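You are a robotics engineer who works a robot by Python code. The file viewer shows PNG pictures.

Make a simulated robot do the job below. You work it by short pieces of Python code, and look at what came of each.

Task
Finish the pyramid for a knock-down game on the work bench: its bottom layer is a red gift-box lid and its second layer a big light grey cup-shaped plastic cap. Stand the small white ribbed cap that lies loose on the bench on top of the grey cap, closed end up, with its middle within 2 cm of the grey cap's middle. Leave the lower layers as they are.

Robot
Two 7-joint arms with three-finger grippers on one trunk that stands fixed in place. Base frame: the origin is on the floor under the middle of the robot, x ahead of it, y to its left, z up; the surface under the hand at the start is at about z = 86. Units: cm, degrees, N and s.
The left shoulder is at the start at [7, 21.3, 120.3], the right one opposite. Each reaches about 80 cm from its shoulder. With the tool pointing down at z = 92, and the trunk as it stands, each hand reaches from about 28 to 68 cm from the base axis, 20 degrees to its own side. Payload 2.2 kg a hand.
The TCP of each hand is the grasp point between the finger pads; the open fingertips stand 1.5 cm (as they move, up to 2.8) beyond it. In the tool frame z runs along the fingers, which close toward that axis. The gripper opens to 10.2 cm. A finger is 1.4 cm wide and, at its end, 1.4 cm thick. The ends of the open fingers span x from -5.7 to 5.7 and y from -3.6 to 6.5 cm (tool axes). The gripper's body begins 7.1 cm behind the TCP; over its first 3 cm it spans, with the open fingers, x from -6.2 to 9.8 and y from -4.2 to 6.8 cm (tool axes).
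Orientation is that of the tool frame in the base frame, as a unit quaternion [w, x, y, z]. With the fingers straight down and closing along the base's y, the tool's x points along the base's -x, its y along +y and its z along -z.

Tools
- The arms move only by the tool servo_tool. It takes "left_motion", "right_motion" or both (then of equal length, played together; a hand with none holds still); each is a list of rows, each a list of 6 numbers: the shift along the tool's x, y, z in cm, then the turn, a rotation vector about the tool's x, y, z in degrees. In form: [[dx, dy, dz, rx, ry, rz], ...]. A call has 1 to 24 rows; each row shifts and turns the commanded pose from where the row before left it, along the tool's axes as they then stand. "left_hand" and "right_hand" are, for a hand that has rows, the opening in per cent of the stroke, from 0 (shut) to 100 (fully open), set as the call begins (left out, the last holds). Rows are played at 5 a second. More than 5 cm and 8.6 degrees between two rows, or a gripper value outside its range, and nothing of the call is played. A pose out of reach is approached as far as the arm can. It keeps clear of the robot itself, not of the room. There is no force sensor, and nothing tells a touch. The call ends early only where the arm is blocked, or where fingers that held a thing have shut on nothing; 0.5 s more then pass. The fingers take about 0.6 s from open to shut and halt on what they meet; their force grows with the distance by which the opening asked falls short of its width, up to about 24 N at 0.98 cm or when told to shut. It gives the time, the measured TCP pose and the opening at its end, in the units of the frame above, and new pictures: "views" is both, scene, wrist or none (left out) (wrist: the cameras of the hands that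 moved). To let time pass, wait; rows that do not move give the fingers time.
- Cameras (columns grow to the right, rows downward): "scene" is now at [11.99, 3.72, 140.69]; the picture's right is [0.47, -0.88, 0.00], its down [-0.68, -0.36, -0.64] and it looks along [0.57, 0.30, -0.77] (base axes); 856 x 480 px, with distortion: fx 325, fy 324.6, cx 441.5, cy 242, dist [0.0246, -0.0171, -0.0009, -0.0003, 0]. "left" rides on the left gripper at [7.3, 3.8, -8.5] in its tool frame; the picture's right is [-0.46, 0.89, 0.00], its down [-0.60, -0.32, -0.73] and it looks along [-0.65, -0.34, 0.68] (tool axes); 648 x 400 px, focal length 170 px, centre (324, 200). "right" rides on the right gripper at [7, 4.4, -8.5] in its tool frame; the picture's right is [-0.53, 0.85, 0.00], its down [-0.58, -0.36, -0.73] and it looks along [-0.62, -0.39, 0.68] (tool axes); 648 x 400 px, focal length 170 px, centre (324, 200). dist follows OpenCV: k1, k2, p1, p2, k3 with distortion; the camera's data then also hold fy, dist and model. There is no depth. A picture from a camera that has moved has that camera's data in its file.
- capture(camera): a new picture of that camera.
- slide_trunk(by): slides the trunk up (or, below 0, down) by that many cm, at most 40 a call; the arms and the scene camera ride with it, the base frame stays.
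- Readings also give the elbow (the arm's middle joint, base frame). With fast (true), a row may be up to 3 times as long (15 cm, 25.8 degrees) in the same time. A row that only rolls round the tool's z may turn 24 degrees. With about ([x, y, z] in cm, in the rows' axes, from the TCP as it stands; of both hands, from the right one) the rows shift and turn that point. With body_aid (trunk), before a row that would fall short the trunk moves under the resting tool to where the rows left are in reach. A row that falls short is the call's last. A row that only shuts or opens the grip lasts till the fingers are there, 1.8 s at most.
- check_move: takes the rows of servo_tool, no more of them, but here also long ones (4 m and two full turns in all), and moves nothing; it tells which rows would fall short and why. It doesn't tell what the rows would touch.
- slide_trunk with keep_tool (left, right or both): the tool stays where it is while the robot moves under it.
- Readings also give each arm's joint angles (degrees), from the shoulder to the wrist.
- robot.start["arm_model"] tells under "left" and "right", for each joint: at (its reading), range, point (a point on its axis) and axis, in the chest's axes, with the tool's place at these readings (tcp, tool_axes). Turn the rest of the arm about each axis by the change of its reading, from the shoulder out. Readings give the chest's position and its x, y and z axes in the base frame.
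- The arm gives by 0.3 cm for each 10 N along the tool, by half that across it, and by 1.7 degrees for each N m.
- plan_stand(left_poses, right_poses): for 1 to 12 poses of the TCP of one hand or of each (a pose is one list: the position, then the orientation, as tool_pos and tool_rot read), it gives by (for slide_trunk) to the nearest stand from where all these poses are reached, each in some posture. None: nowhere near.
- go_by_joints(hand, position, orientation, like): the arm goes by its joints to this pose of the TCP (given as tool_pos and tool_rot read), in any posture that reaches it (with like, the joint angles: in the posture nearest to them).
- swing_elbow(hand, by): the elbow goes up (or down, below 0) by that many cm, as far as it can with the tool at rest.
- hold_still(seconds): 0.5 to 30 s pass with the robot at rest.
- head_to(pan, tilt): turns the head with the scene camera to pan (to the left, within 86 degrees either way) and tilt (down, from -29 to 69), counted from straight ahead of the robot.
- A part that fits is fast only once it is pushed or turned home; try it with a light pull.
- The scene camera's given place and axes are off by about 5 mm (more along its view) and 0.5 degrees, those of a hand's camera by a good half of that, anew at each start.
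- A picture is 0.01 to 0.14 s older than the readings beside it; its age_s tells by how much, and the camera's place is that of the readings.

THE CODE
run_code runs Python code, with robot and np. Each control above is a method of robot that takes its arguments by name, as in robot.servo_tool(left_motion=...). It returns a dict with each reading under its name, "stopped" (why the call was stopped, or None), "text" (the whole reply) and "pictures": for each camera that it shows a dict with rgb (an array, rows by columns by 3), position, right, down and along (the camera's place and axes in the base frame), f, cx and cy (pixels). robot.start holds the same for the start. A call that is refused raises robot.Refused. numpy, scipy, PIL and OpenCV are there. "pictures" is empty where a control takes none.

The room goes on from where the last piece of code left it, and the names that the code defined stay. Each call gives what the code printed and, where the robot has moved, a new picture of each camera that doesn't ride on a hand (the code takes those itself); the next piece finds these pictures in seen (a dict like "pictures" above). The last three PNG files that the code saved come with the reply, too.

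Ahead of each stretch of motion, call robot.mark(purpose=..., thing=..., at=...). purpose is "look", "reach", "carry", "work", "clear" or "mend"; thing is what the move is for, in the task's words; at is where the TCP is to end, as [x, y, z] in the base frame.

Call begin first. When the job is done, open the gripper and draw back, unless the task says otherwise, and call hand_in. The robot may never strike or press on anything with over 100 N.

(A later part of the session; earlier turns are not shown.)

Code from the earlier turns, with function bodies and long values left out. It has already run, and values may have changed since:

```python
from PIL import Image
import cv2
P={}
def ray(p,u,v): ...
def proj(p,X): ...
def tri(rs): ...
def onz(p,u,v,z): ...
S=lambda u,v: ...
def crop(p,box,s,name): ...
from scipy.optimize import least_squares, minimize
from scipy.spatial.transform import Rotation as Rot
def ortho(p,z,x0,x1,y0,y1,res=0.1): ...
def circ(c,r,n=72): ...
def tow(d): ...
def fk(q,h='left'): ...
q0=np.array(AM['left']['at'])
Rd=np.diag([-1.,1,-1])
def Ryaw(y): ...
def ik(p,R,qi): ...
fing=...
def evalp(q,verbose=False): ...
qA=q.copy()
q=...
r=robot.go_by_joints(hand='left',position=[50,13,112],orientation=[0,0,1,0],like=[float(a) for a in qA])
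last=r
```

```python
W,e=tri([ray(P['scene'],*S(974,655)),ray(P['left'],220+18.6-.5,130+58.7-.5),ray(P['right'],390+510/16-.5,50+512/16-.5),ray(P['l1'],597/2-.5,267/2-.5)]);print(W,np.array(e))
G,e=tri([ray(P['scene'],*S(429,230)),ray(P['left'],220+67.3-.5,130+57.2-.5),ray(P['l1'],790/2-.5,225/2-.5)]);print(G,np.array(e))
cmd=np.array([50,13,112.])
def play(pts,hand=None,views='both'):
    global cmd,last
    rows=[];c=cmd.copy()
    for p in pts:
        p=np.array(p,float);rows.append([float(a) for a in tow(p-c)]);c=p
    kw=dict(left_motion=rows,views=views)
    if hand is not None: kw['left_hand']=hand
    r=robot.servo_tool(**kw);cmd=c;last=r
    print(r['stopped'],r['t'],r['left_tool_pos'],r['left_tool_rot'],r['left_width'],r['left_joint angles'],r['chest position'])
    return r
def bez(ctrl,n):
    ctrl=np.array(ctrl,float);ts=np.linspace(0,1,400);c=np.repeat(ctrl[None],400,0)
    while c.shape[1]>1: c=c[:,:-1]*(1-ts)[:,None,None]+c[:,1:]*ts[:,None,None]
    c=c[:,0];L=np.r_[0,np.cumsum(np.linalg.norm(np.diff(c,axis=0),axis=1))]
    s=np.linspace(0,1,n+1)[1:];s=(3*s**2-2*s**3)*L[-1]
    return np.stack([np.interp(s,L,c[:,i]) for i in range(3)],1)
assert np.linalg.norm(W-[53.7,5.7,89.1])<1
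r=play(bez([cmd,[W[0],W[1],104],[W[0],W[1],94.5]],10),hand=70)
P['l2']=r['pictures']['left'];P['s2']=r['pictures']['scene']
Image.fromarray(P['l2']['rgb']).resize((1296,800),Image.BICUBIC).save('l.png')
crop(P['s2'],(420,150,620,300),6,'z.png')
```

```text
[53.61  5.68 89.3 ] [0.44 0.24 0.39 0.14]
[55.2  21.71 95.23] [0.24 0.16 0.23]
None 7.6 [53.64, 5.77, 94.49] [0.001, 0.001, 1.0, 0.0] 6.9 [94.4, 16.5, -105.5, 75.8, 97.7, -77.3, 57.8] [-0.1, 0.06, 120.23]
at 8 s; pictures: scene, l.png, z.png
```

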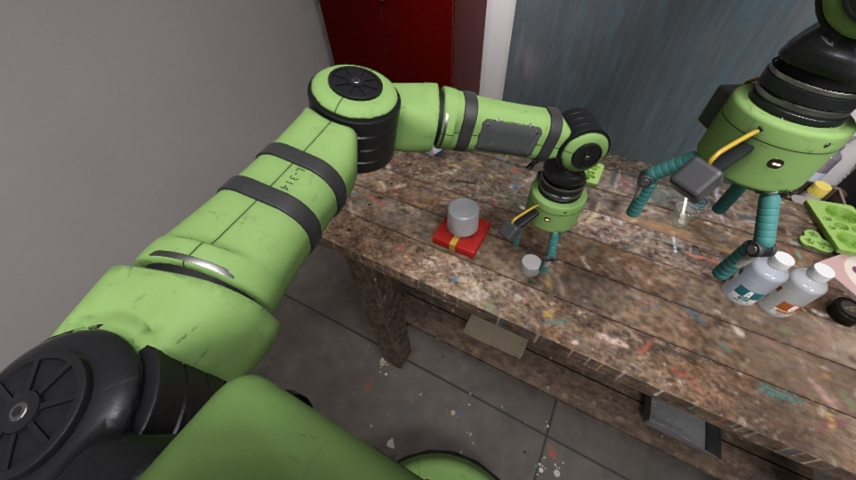

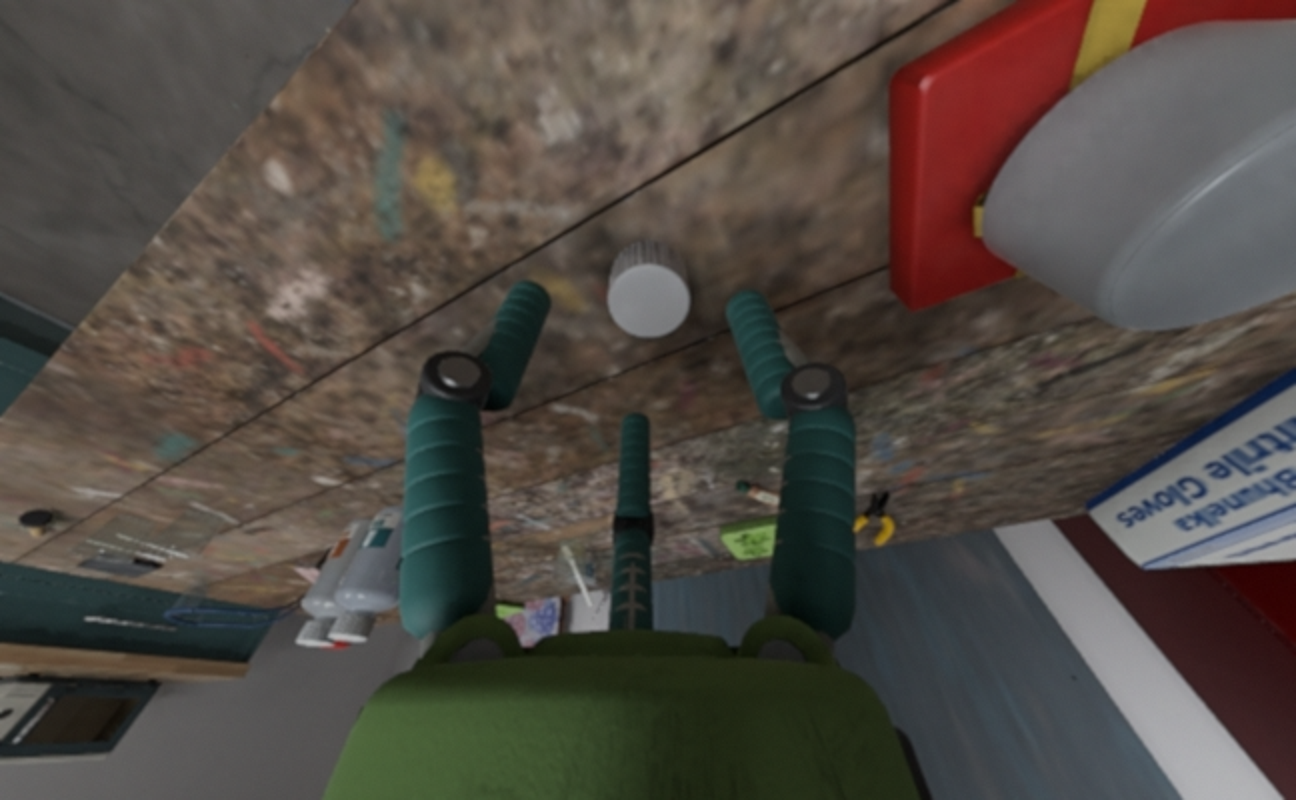

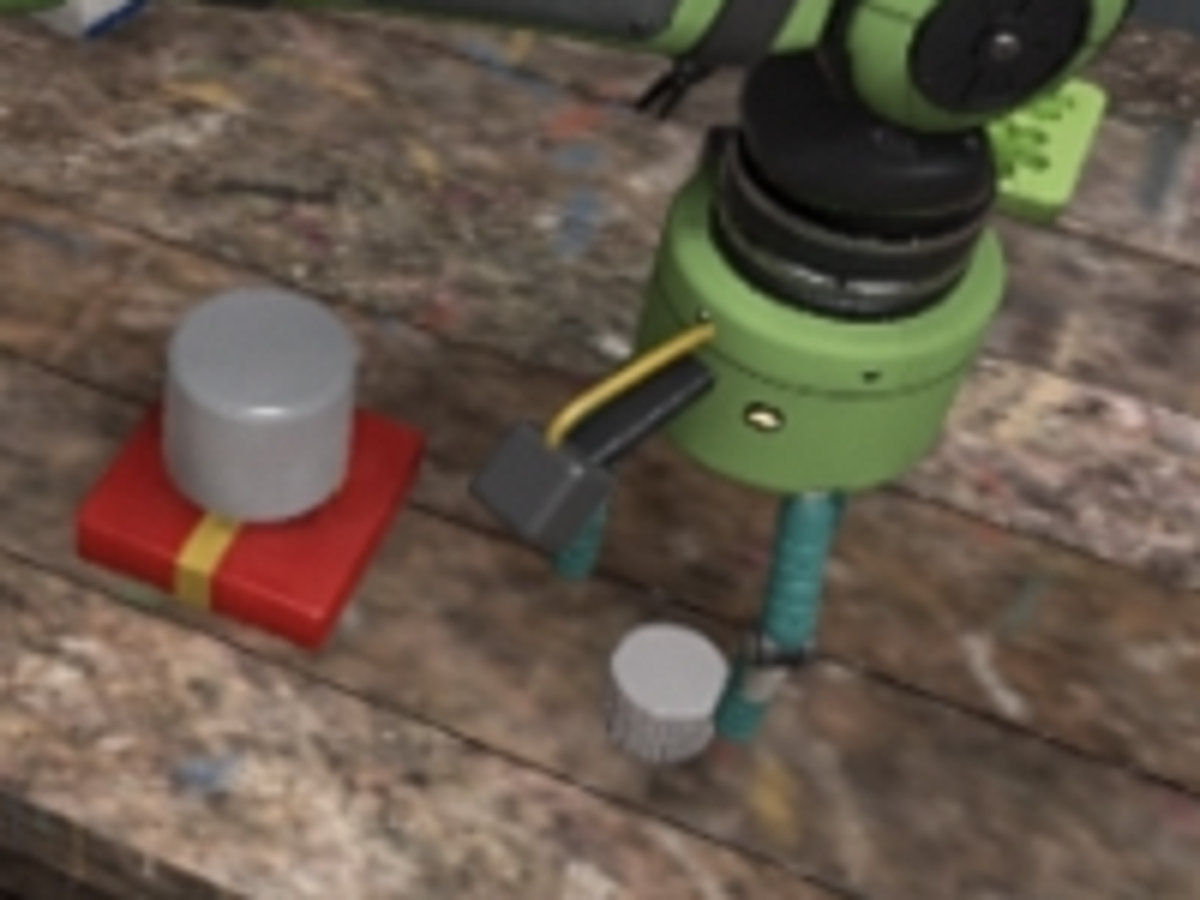

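```python
def gray(im): return cv2.cvtColor(np.ascontiguousarray(im),cv2.COLOR_RGB2GRAY).astype(np.float32)
res=0.08;x0,x1,y0,y1=40,75,-15,45
views=['l1','scene','left','right','l2']
O={c:ortho(P[c],86.2,x0,x1,y0,y1,res) for c in views}
def hp(im):
    im=np.ascontiguousarray(im).astype(np.float32);return cv2.GaussianBlur(im,(0,0),2.5)/(cv2.GaussianBlur(im,(0,0),18)+5)-1
H={c:hp(O[c]) for c in views}
nx,ny=O['l1'].shape[:2]
def w(i,j): return np.array([x0+(nx-1-i)*res,y0+(ny-1-j)*res,86.2])
tracks=[];hw=26;sr=22
for i in range(hw+sr,nx-hw-sr,26):
  for j in range(hw+sr,ny-hw-sr,26):
    X=w(i,j)
    if X[0]<44 or (48<X[0]<70 and 13<X[1]<33) or np.linalg.norm(X[:2]-[54.5,5.5])<5.5: continue
    t=H['l1'][i-hw:i+hw+1,j-hw:j+hw+1];tr={'l1':proj(P['l1'],X)[0]}
    for c in views[1:]:
        m=cv2.matchTemplate(H[c][i-hw-sr:i+hw+sr+1,j-hw-sr:j+hw+sr+1],t,cv2.TM_CCOEFF_NORMED)
        _,mx,_,(b,a)=cv2.minMaxLoc(m)
        if mx>0.75 and 0<a<2*sr and 0<b<2*sr: tr[c]=proj(P[c],w(i+a-sr,j+b-sr))[0]
    if len(tr)>=3: tracks.append((X,tr))
print(len(tracks),{c:sum(c in t for _,t in tracks) for c in views})
grp={'l1':0,'left':0,'l2':0,'scene':1,'s2':1,'right':2}
def adj(p,d):
    q=dict(p);B=np.stack([p['right'],p['down'],p['along']],1);B2=B@Rot.from_rotvec(np.radians(d[3:])).as_matrix()
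    q['position']=p['position']+B@d[:3];q['right'],q['down'],q['along']=B2.T;return q
sig=np.r_[[.3]*3,[.3]*3,[.5,.5,.8],[.5]*3,[.3]*3,[.3]*3]
idx={c:[k for k,(_,t) in enumerate(tracks) if c in t] for c in views};ob={c:np.array([tracks[k][1][c] for k in idx[c]]) for c in views}
def f(x):
    XY=x[19:].reshape(-1,2);X=np.c_[XY,np.full(len(XY),x[18])];o=[x[:18]/sig]
    for c in views: o.append(((proj(adj(P[c],x[grp[c]*6:grp[c]*6+6]),X[idx[c]])-ob[c])/0.6).ravel())
    return np.concatenate(o)
s=least_squares(f,np.r_[np.zeros(18),86.2,np.array([t[0][:2] for t in tracks]).ravel()],loss='soft_l1',max_nfev=25)
D=s.x[:18].reshape(3,6);zt=s.x[18];print(D,zt,np.median(abs(s.fun[18:]))*0.6)
Q={c:adj(P[c],D[grp[c]]) for c in grp}
W,e=tri([ray(Q['scene'],*S(974,655)),ray(Q['left'],220+18.6-.5,130+58.7-.5),ray(Q['right'],390+510/16-.5,50+512/16-.5),ray(Q['l1'],597/2-.5,267/2-.5),ray(Q['l2'],649/2-.5,301/2-.5)]);print(W,np.array(e))
G,e=tri([ray(Q['scene'],*S(429,230)),ray(Q['left'],220+67.3-.5,130+57.2-.5),ray(Q['l1'],790/2-.5,225/2-.5)]);print(G,np.array(e))
def over(p,circs,ctr,half,size=480):
    u,v=proj(p,ctr)[0];b=(int(u-half),int(v-half),int(u-half)+2*half,int(v-half)+2*half);s=size/(2*half)
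    im=np.array(Image.fromarray(p['rgb']).crop(b).resize((size,size),Image.BICUBIC))
    for c,r in circs:
        for a in proj(p,circ(c,r,40)): cv2.circle(im,(int((a[0]-b[0]+.5)*s),int((a[1]-b[1]+.5)*s)),1,(0,255,0),-1)
    return im
cw=[(W,1.9),([W[0],W[1],zt],1.9)];cg=[(G,3.1),([G[0],G[1],zt+2.2],3.2)]
Image.fromarray(np.vstack([np.hstack([over(Q[c],cw,W-[0,0,1.5],h) for c,h in [('scene',20),('right',24),('l2',34)]]),np.hstack([over(Q[c],cg,G-[0,0,3],h) for c,h in [('scene',30),('left',30),('l1',40)]])])).save('o.png')
```

```text
163 {'l1': 163, 'scene': 163, 'left': 118, 'right': 114, 'l2': 73}
[[-0.08  0.02  0.09 -0.17  0.4  -0.05]
 [ 0.17 -0.3   0.12 -0.4   0.27  0.62]
 [ 0.   -0.11 -0.16 -0.03  0.19  0.1 ]] 86.42123725389433 0.09220215002920895
[53.81  5.63 89.05] [0.1  0.03 0.01 0.03 0.1 ]
[55.66 21.55 94.76] [0.18 0.05 0.14]
at 8 s; pictures: o.png
```

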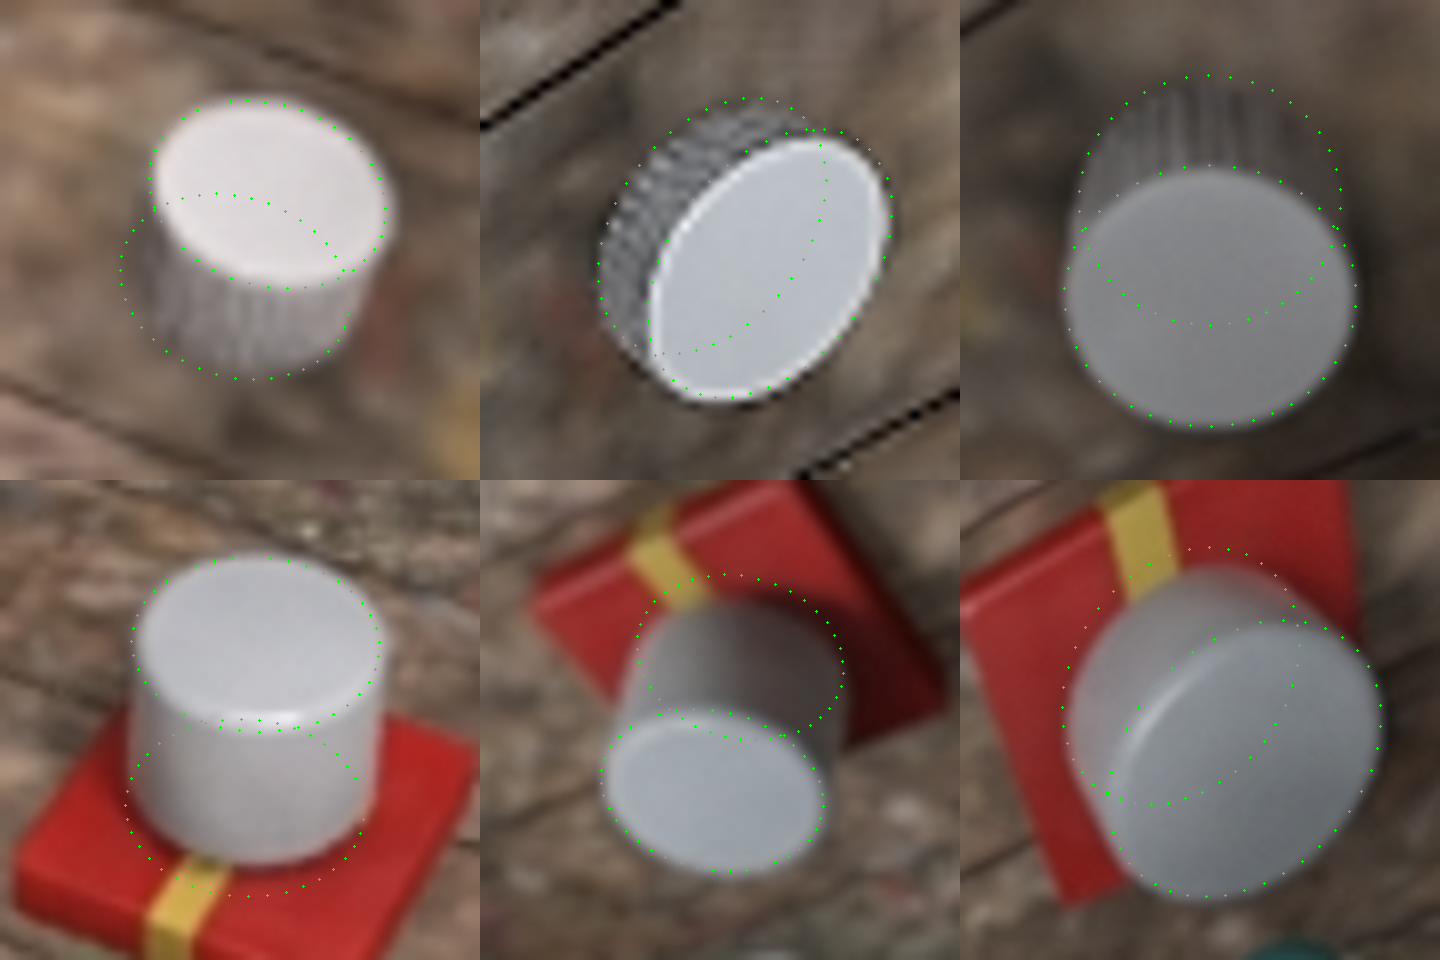

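```python
zg=89.7
robot.mark(purpose="reach",thing="small white ribbed cap",at=[53.8,5.6,zg])
r=play(bez([cmd,[53.78,5.58,92],[53.78,5.58,zg]],5),views='none')
r=play([cmd],hand=30)
P['l3']=r['pictures']['left'];P['s3']=r['pictures']['scene'];pg=np.array(r['left_tool_pos'])
crop(P['l3'],(224,100,424,250),6,'l.png')
crop(P['s3'],(420,170,620,320),6,'z.png')
P['r3']=robot.capture(camera='right')['pictures']['right'];crop(P['r3'],(348,0,648,200),4,'r.png')
```

```text
None 9.1 [53.67, 5.69, 89.68] [0.0, 0.001, 1.0, 0.0] 6.9 [89.7, 14.9, -108.4, 72.8, 95.3, -72.3, 57.1] [-0.09, 0.1, 120.23]
None 9.9 [53.69, 5.69, 89.64] [0.0, 0.001, 1.0, 0.0] 3.71 [89.7, 14.9, -108.4, 72.8, 95.3, -72.3, 57.1] [-0.07, 0.09, 120.23]
at 10 s; pictures: scene, l.png, z.png, r.png
```

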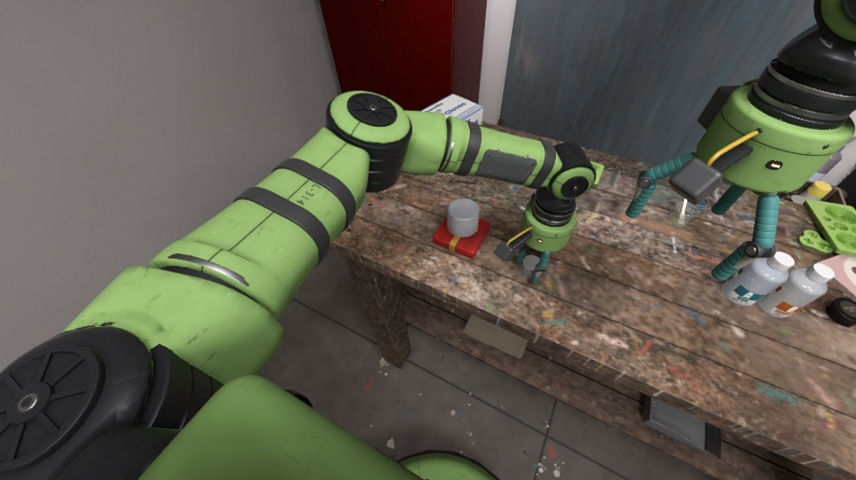

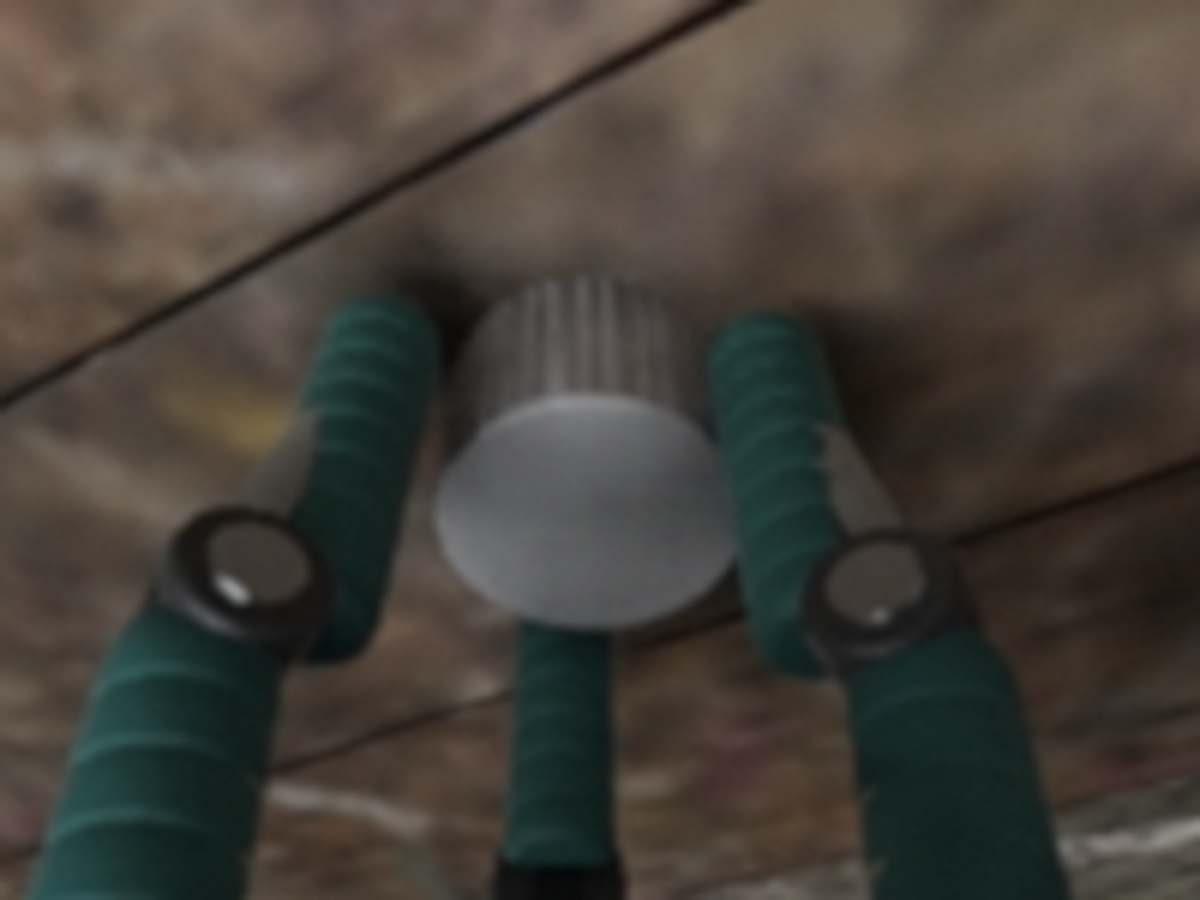

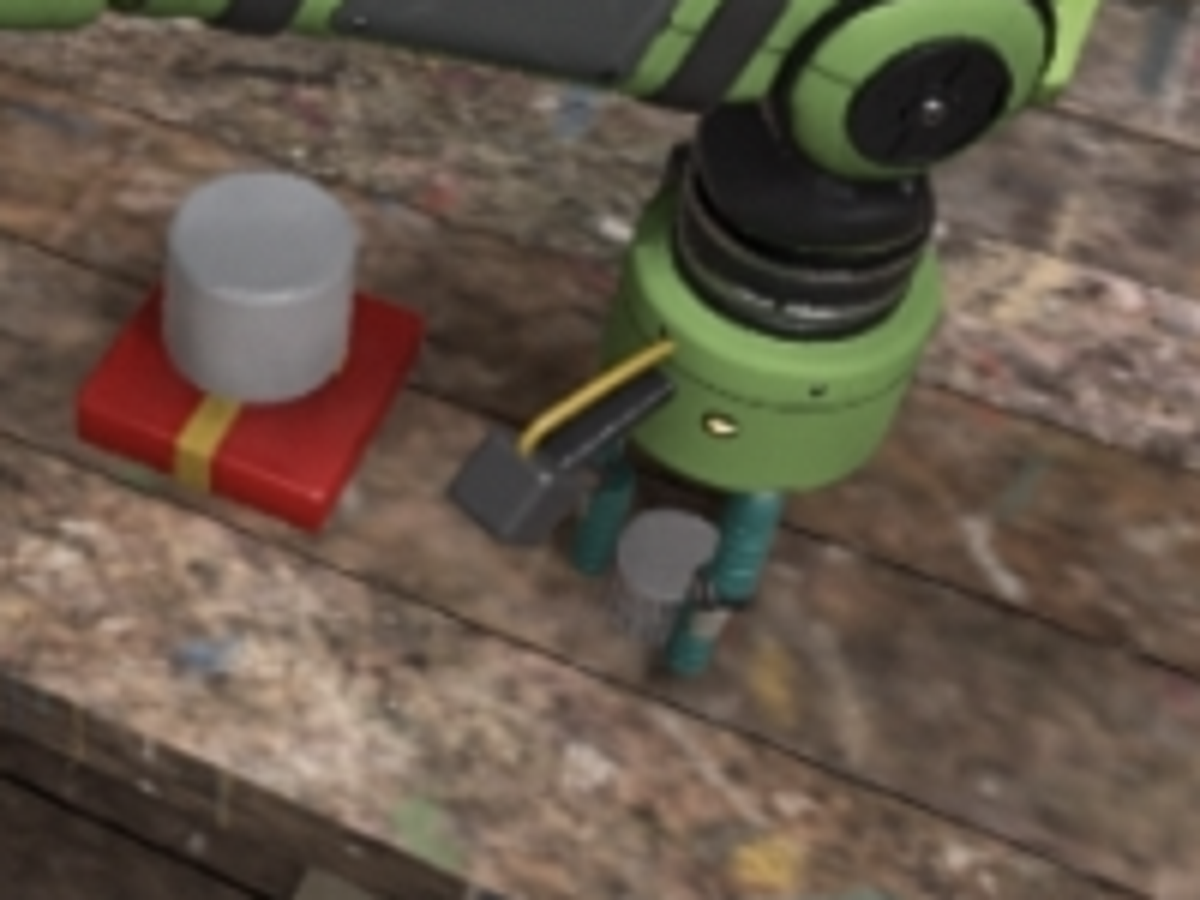

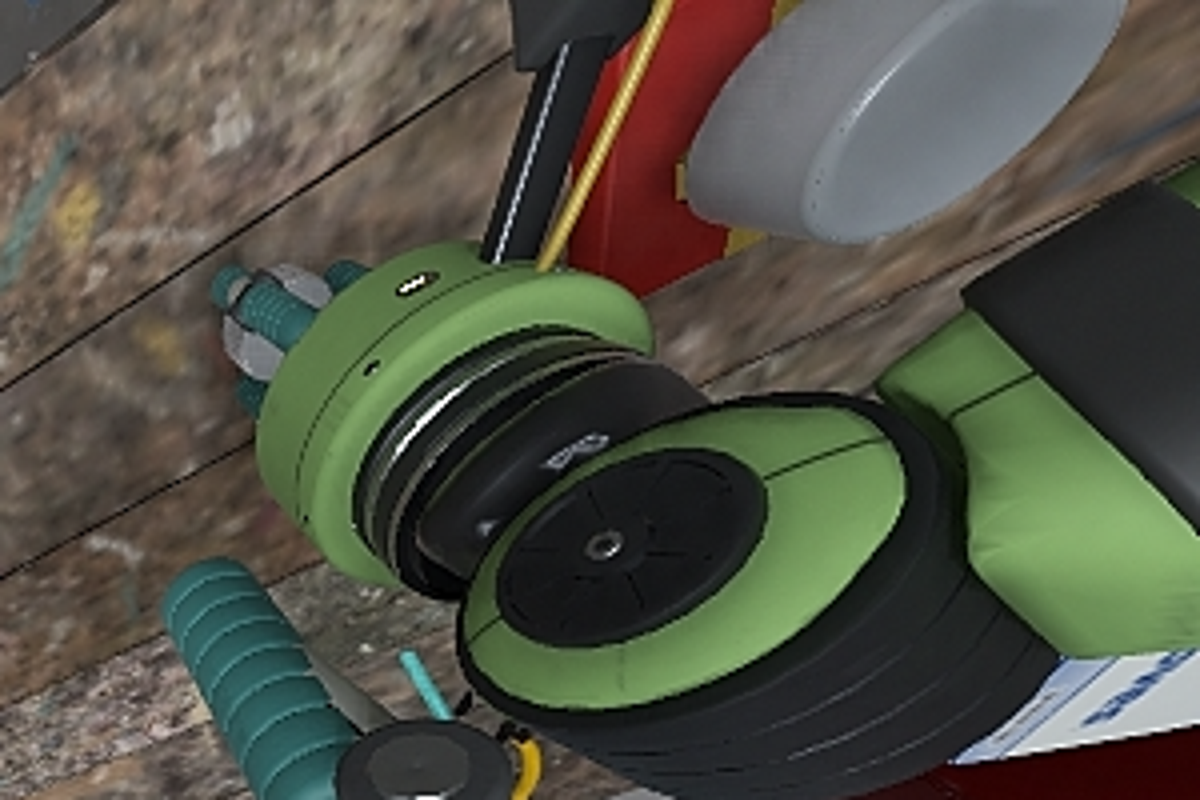

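```python
print(P['l3']['age_s'])
r=robot.capture(camera='left');print(r['text']);P['l3']=r['pictures']['left']
crop(P['l3'],(224,100,424,250),6,'l.png')
for c,g in [('l3',0),('r3',2),('s3',1)]: Q[c]=adj(P[c],D[g])
Image.fromarray(np.hstack([over(Q['l3'],cw,W-[0,0,1.5],45,600),over(Q['r3'],[(G,3.0)],G,60,600),over(Q['l2'],[(G,3.0)],G-[0,2,0],80,600)])).save('o.png')
```

```text
0.018
taken
at 10 s; pictures: l.png, o.png
```

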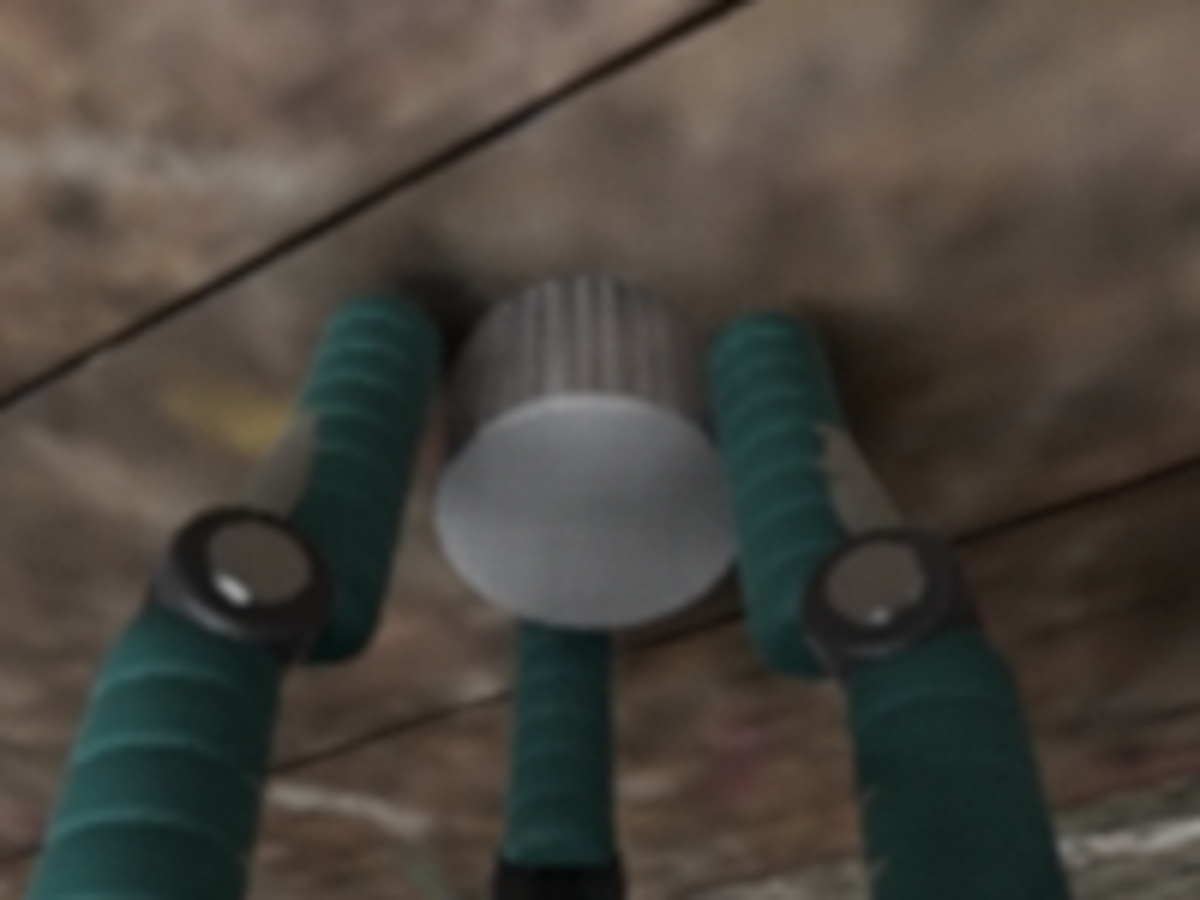

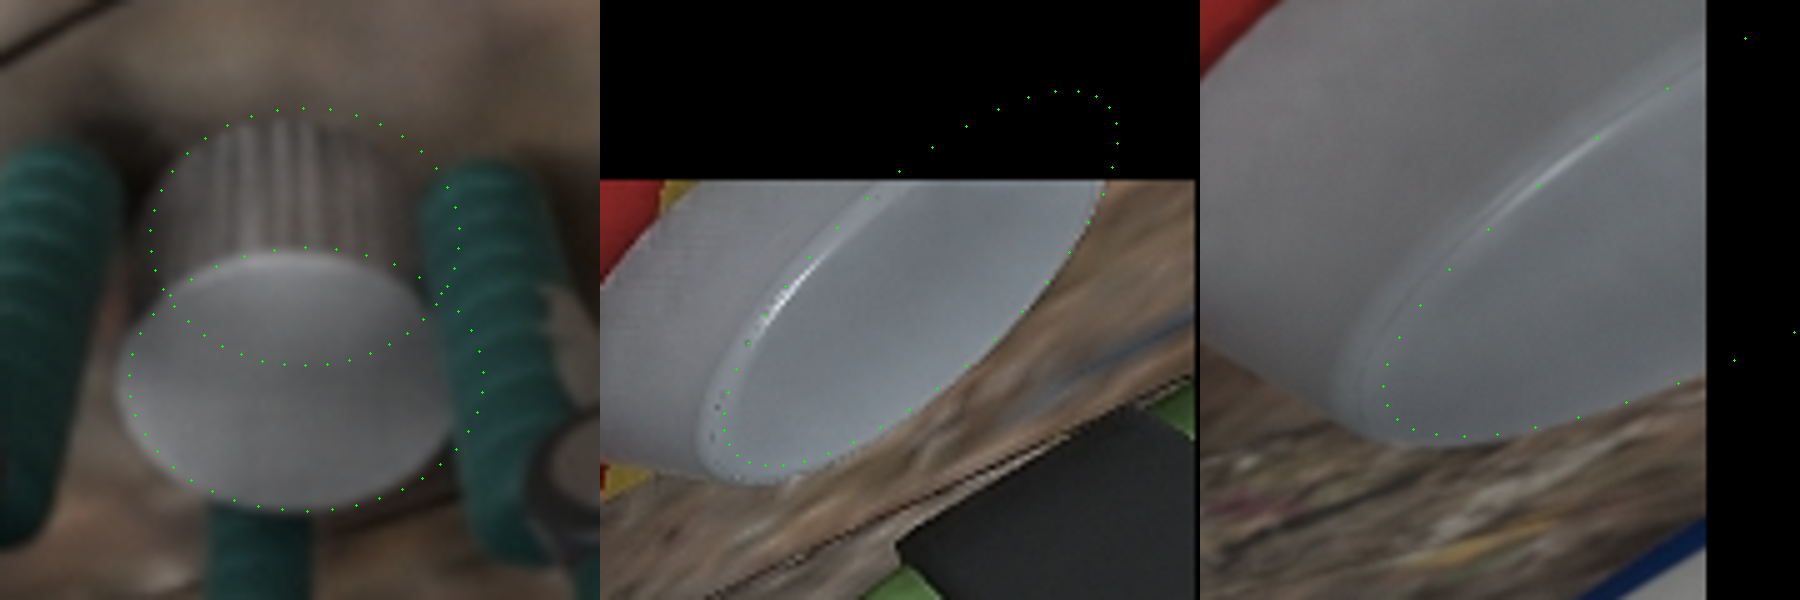

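```python
robot.mark(purpose="carry",thing="small white ribbed cap",at=[55.6,21.6,98.0])
r=play(bez([cmd,[cmd[0],cmd[1],103],[55.6,21.6,106],[55.6,21.6,99.6]],16))
P['l4']=r['pictures']['left'];P['s4']=r['pictures']['scene'];P['r4']=robot.capture(camera='right')['pictures']['right']
for c,g in [('l4',0),('r4',2),('s4',1)]: Q[c]=adj(P[c],D[g])
crop(P['l4'],(224,80,424,230),6,'l.png')
crop(P['s4'],(380,130,560,265),6,'z.png')
Wn=np.array([53.74,5.50,89.05])+np.array(r['left_tool_pos'])-pg;print(Wn)
cc=[(Wn,1.87),(Wn-[0,0,2.6],1.87),(G,3.1)]
Image.fromarray(np.hstack([over(Q['l4'],cc,Wn-[0,0,2.5],60,700),over(Q['s4'],cc,G+[0,0,1],30,700)])).save('o.png')
```

```text
None 13.7 [55.56, 21.65, 99.61] [0.0, 0.001, 1.0, 0.0] 3.42 [99.7, 36.9, -104.8, 78.5, 99.4, -82.8, 39.9] [-0.07, 0.09, 120.25]
[55.61 21.46 99.02]
at 14 s; pictures: scene, l.png, z.png, o.png
```

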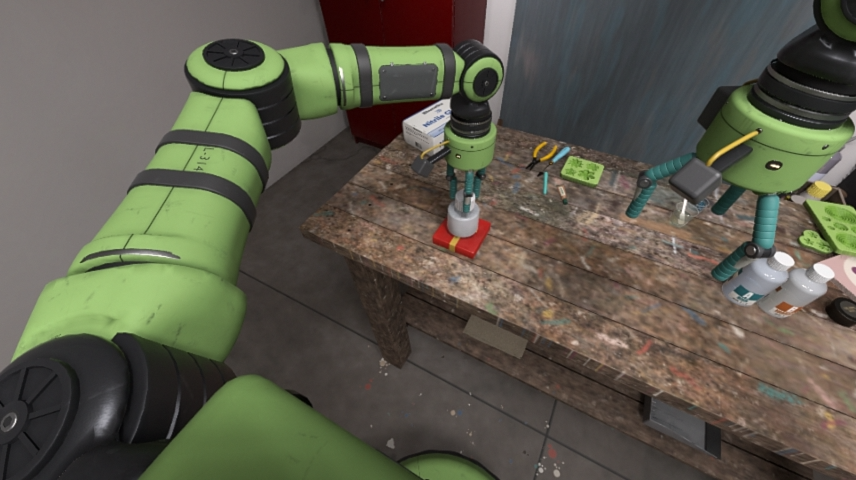

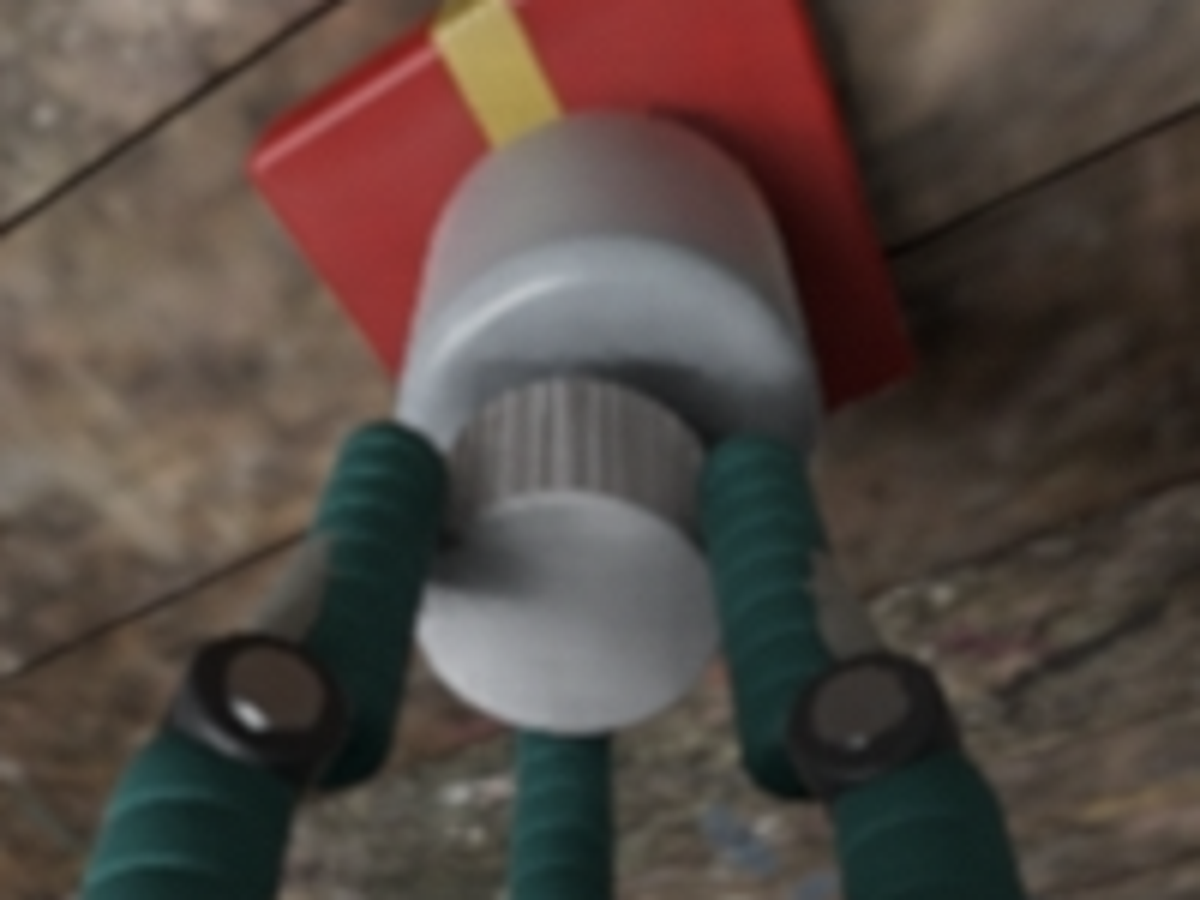

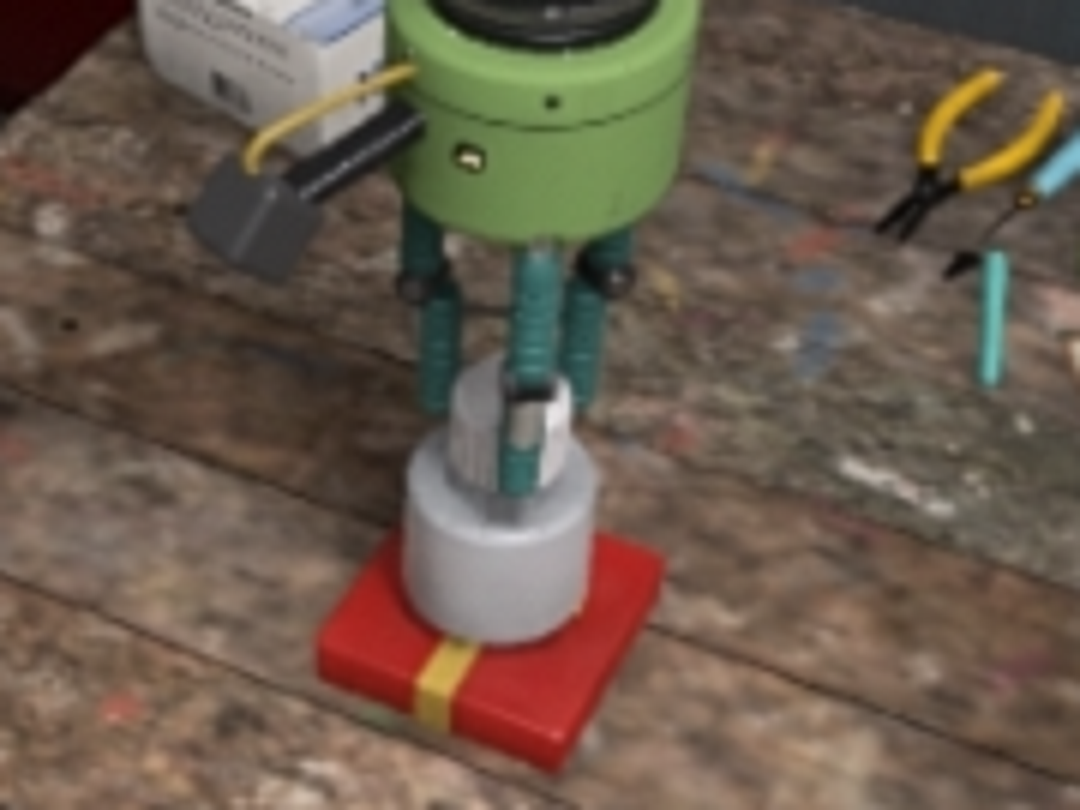

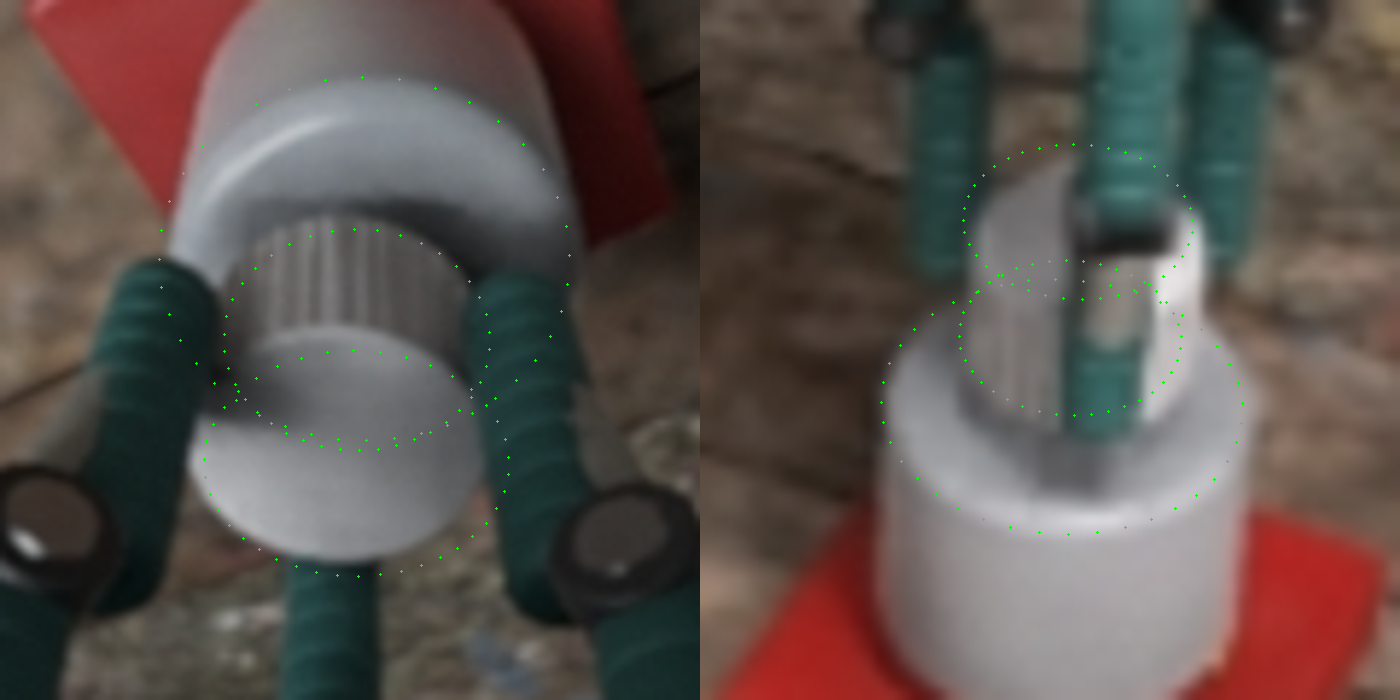

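```python
robot.mark(purpose="carry",thing="small white ribbed cap",at=[55.95,21.85,97.92])
r=play(bez([cmd,[55.95,21.85,99.0],[55.95,21.85,97.92]],5))
P['l5']=r['pictures']['left'];P['s5']=r['pictures']['scene'];P['r5']=robot.capture(camera='right')['pictures']['right']
crop(P['l5'],(224,80,424,230),6,'l.png')
crop(P['s5'],(410,160,530,270),8,'z.png')
crop(P['r5'],(488,0,648,110),7,'r.png')
```

```text
None 15.2 [55.88, 21.88, 98.2] [0.0, 0.001, 1.0, -0.001] 3.42 [97.9, 36.6, -104.9, 77.1, 98.7, -81.6, 38.9] [-0.09, -0.09, 120.51]
at 15 s; pictures: scene, l.png, z.png, r.png
```

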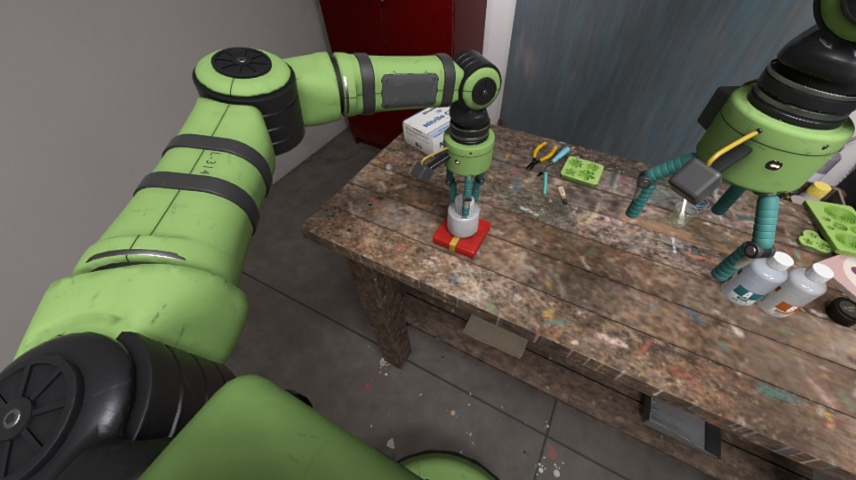

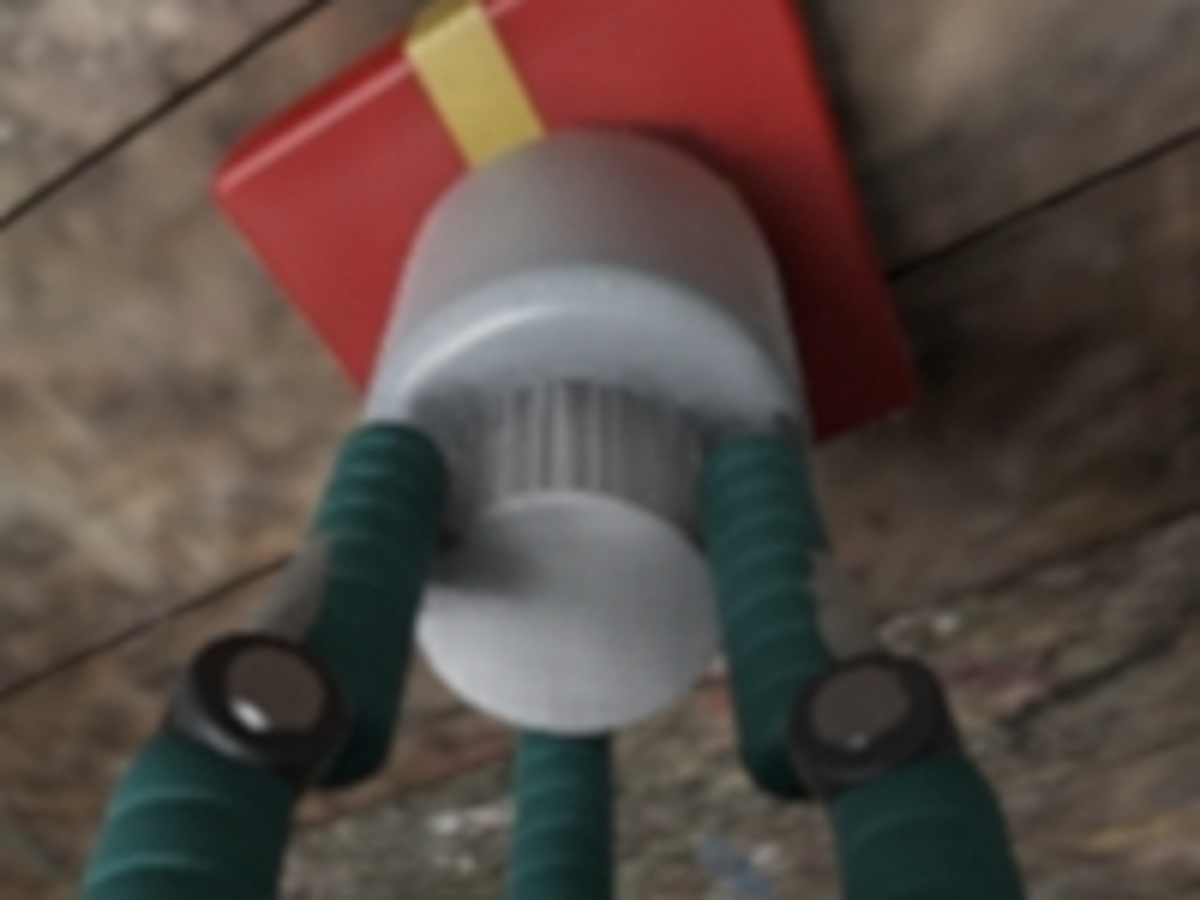

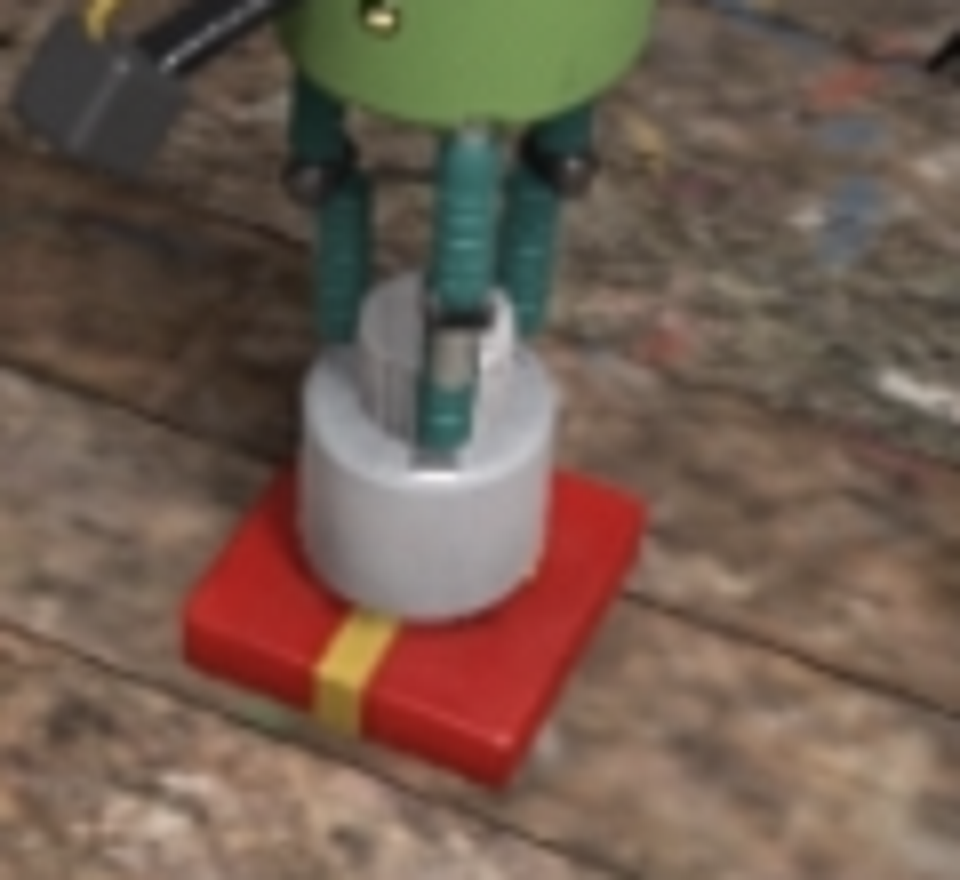

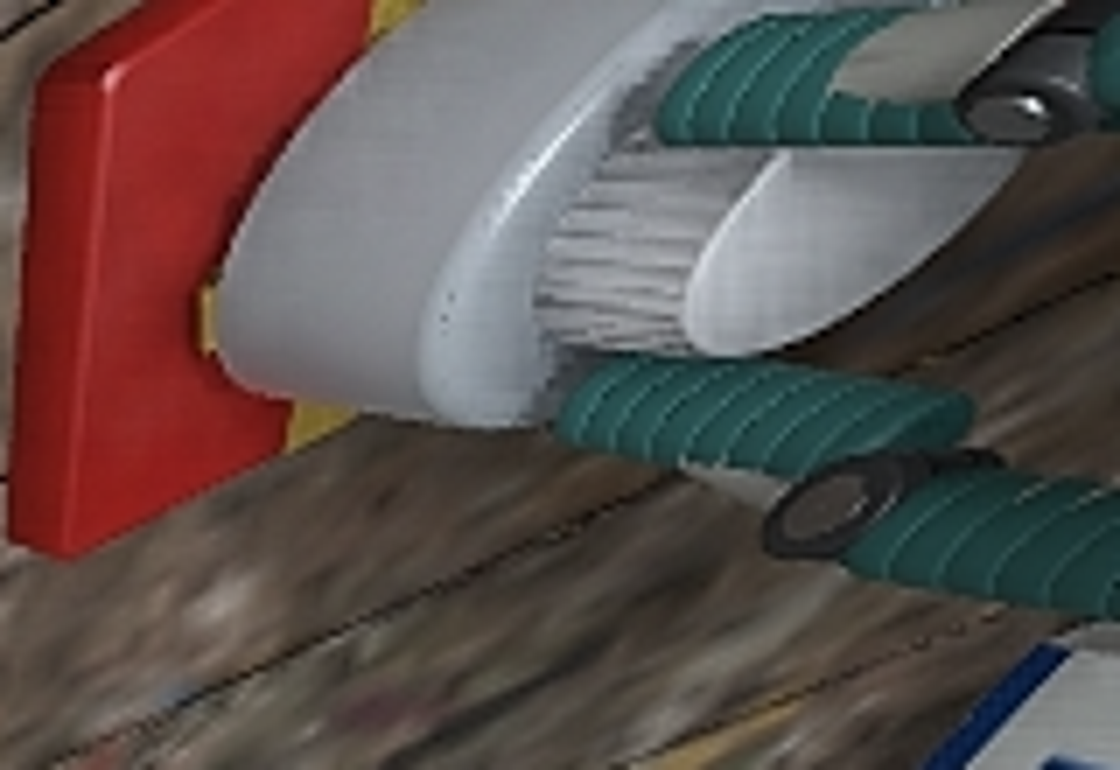

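```python
robot.mark(purpose="clear",thing="small white ribbed cap",at=[53.5,22.5,111])
r=play([cmd+[0,0,0.1],cmd+[0,0,0.2]],hand=75,views='none')
assert r['left_width']>5.5
r=play(bez([cmd,[cmd[0],cmd[1],106],[53.5,22.5,111]],8))
P['l6']=r['pictures']['left'];P['s6']=r['pictures']['scene'];P['r6']=robot.capture(camera='right')['pictures']['right']
for c,g in [('l6',0),('r6',2),('s6',1)]: Q[c]=adj(P[c],D[g])
crop(P['l6'],(264,50,384,170),8,'l.png')
crop(P['s6'],(410,160,530,270),8,'z.png')
cc=[(G+[0,0,2.65],1.87),(G,3.1)]
Image.fromarray(np.hstack([over(Q['l6'],cc,G,45,600),over(Q['s6'],cc,G,30,600),over(Q['r6'],cc,G,70,600)])).save('o.png')
```

```text
None 16.4 [55.84, 21.84, 98.01] [-0.001, 0.001, 1.0, -0.001] 7.43 [97.8, 36.7, -104.8, 77.1, 98.6, -81.5, 38.9] [-0.0, 0.02, 120.4]
None 18.4 [53.45, 22.62, 110.9] [0.0, 0.001, 1.0, -0.001] 7.43 [110.6, 39.5, -99.9, 80.4, 105.2, -95.9, 40.2] [-0.01, 0.02, 120.36]
at 18 s; pictures: scene, l.png, z.png, o.png
```

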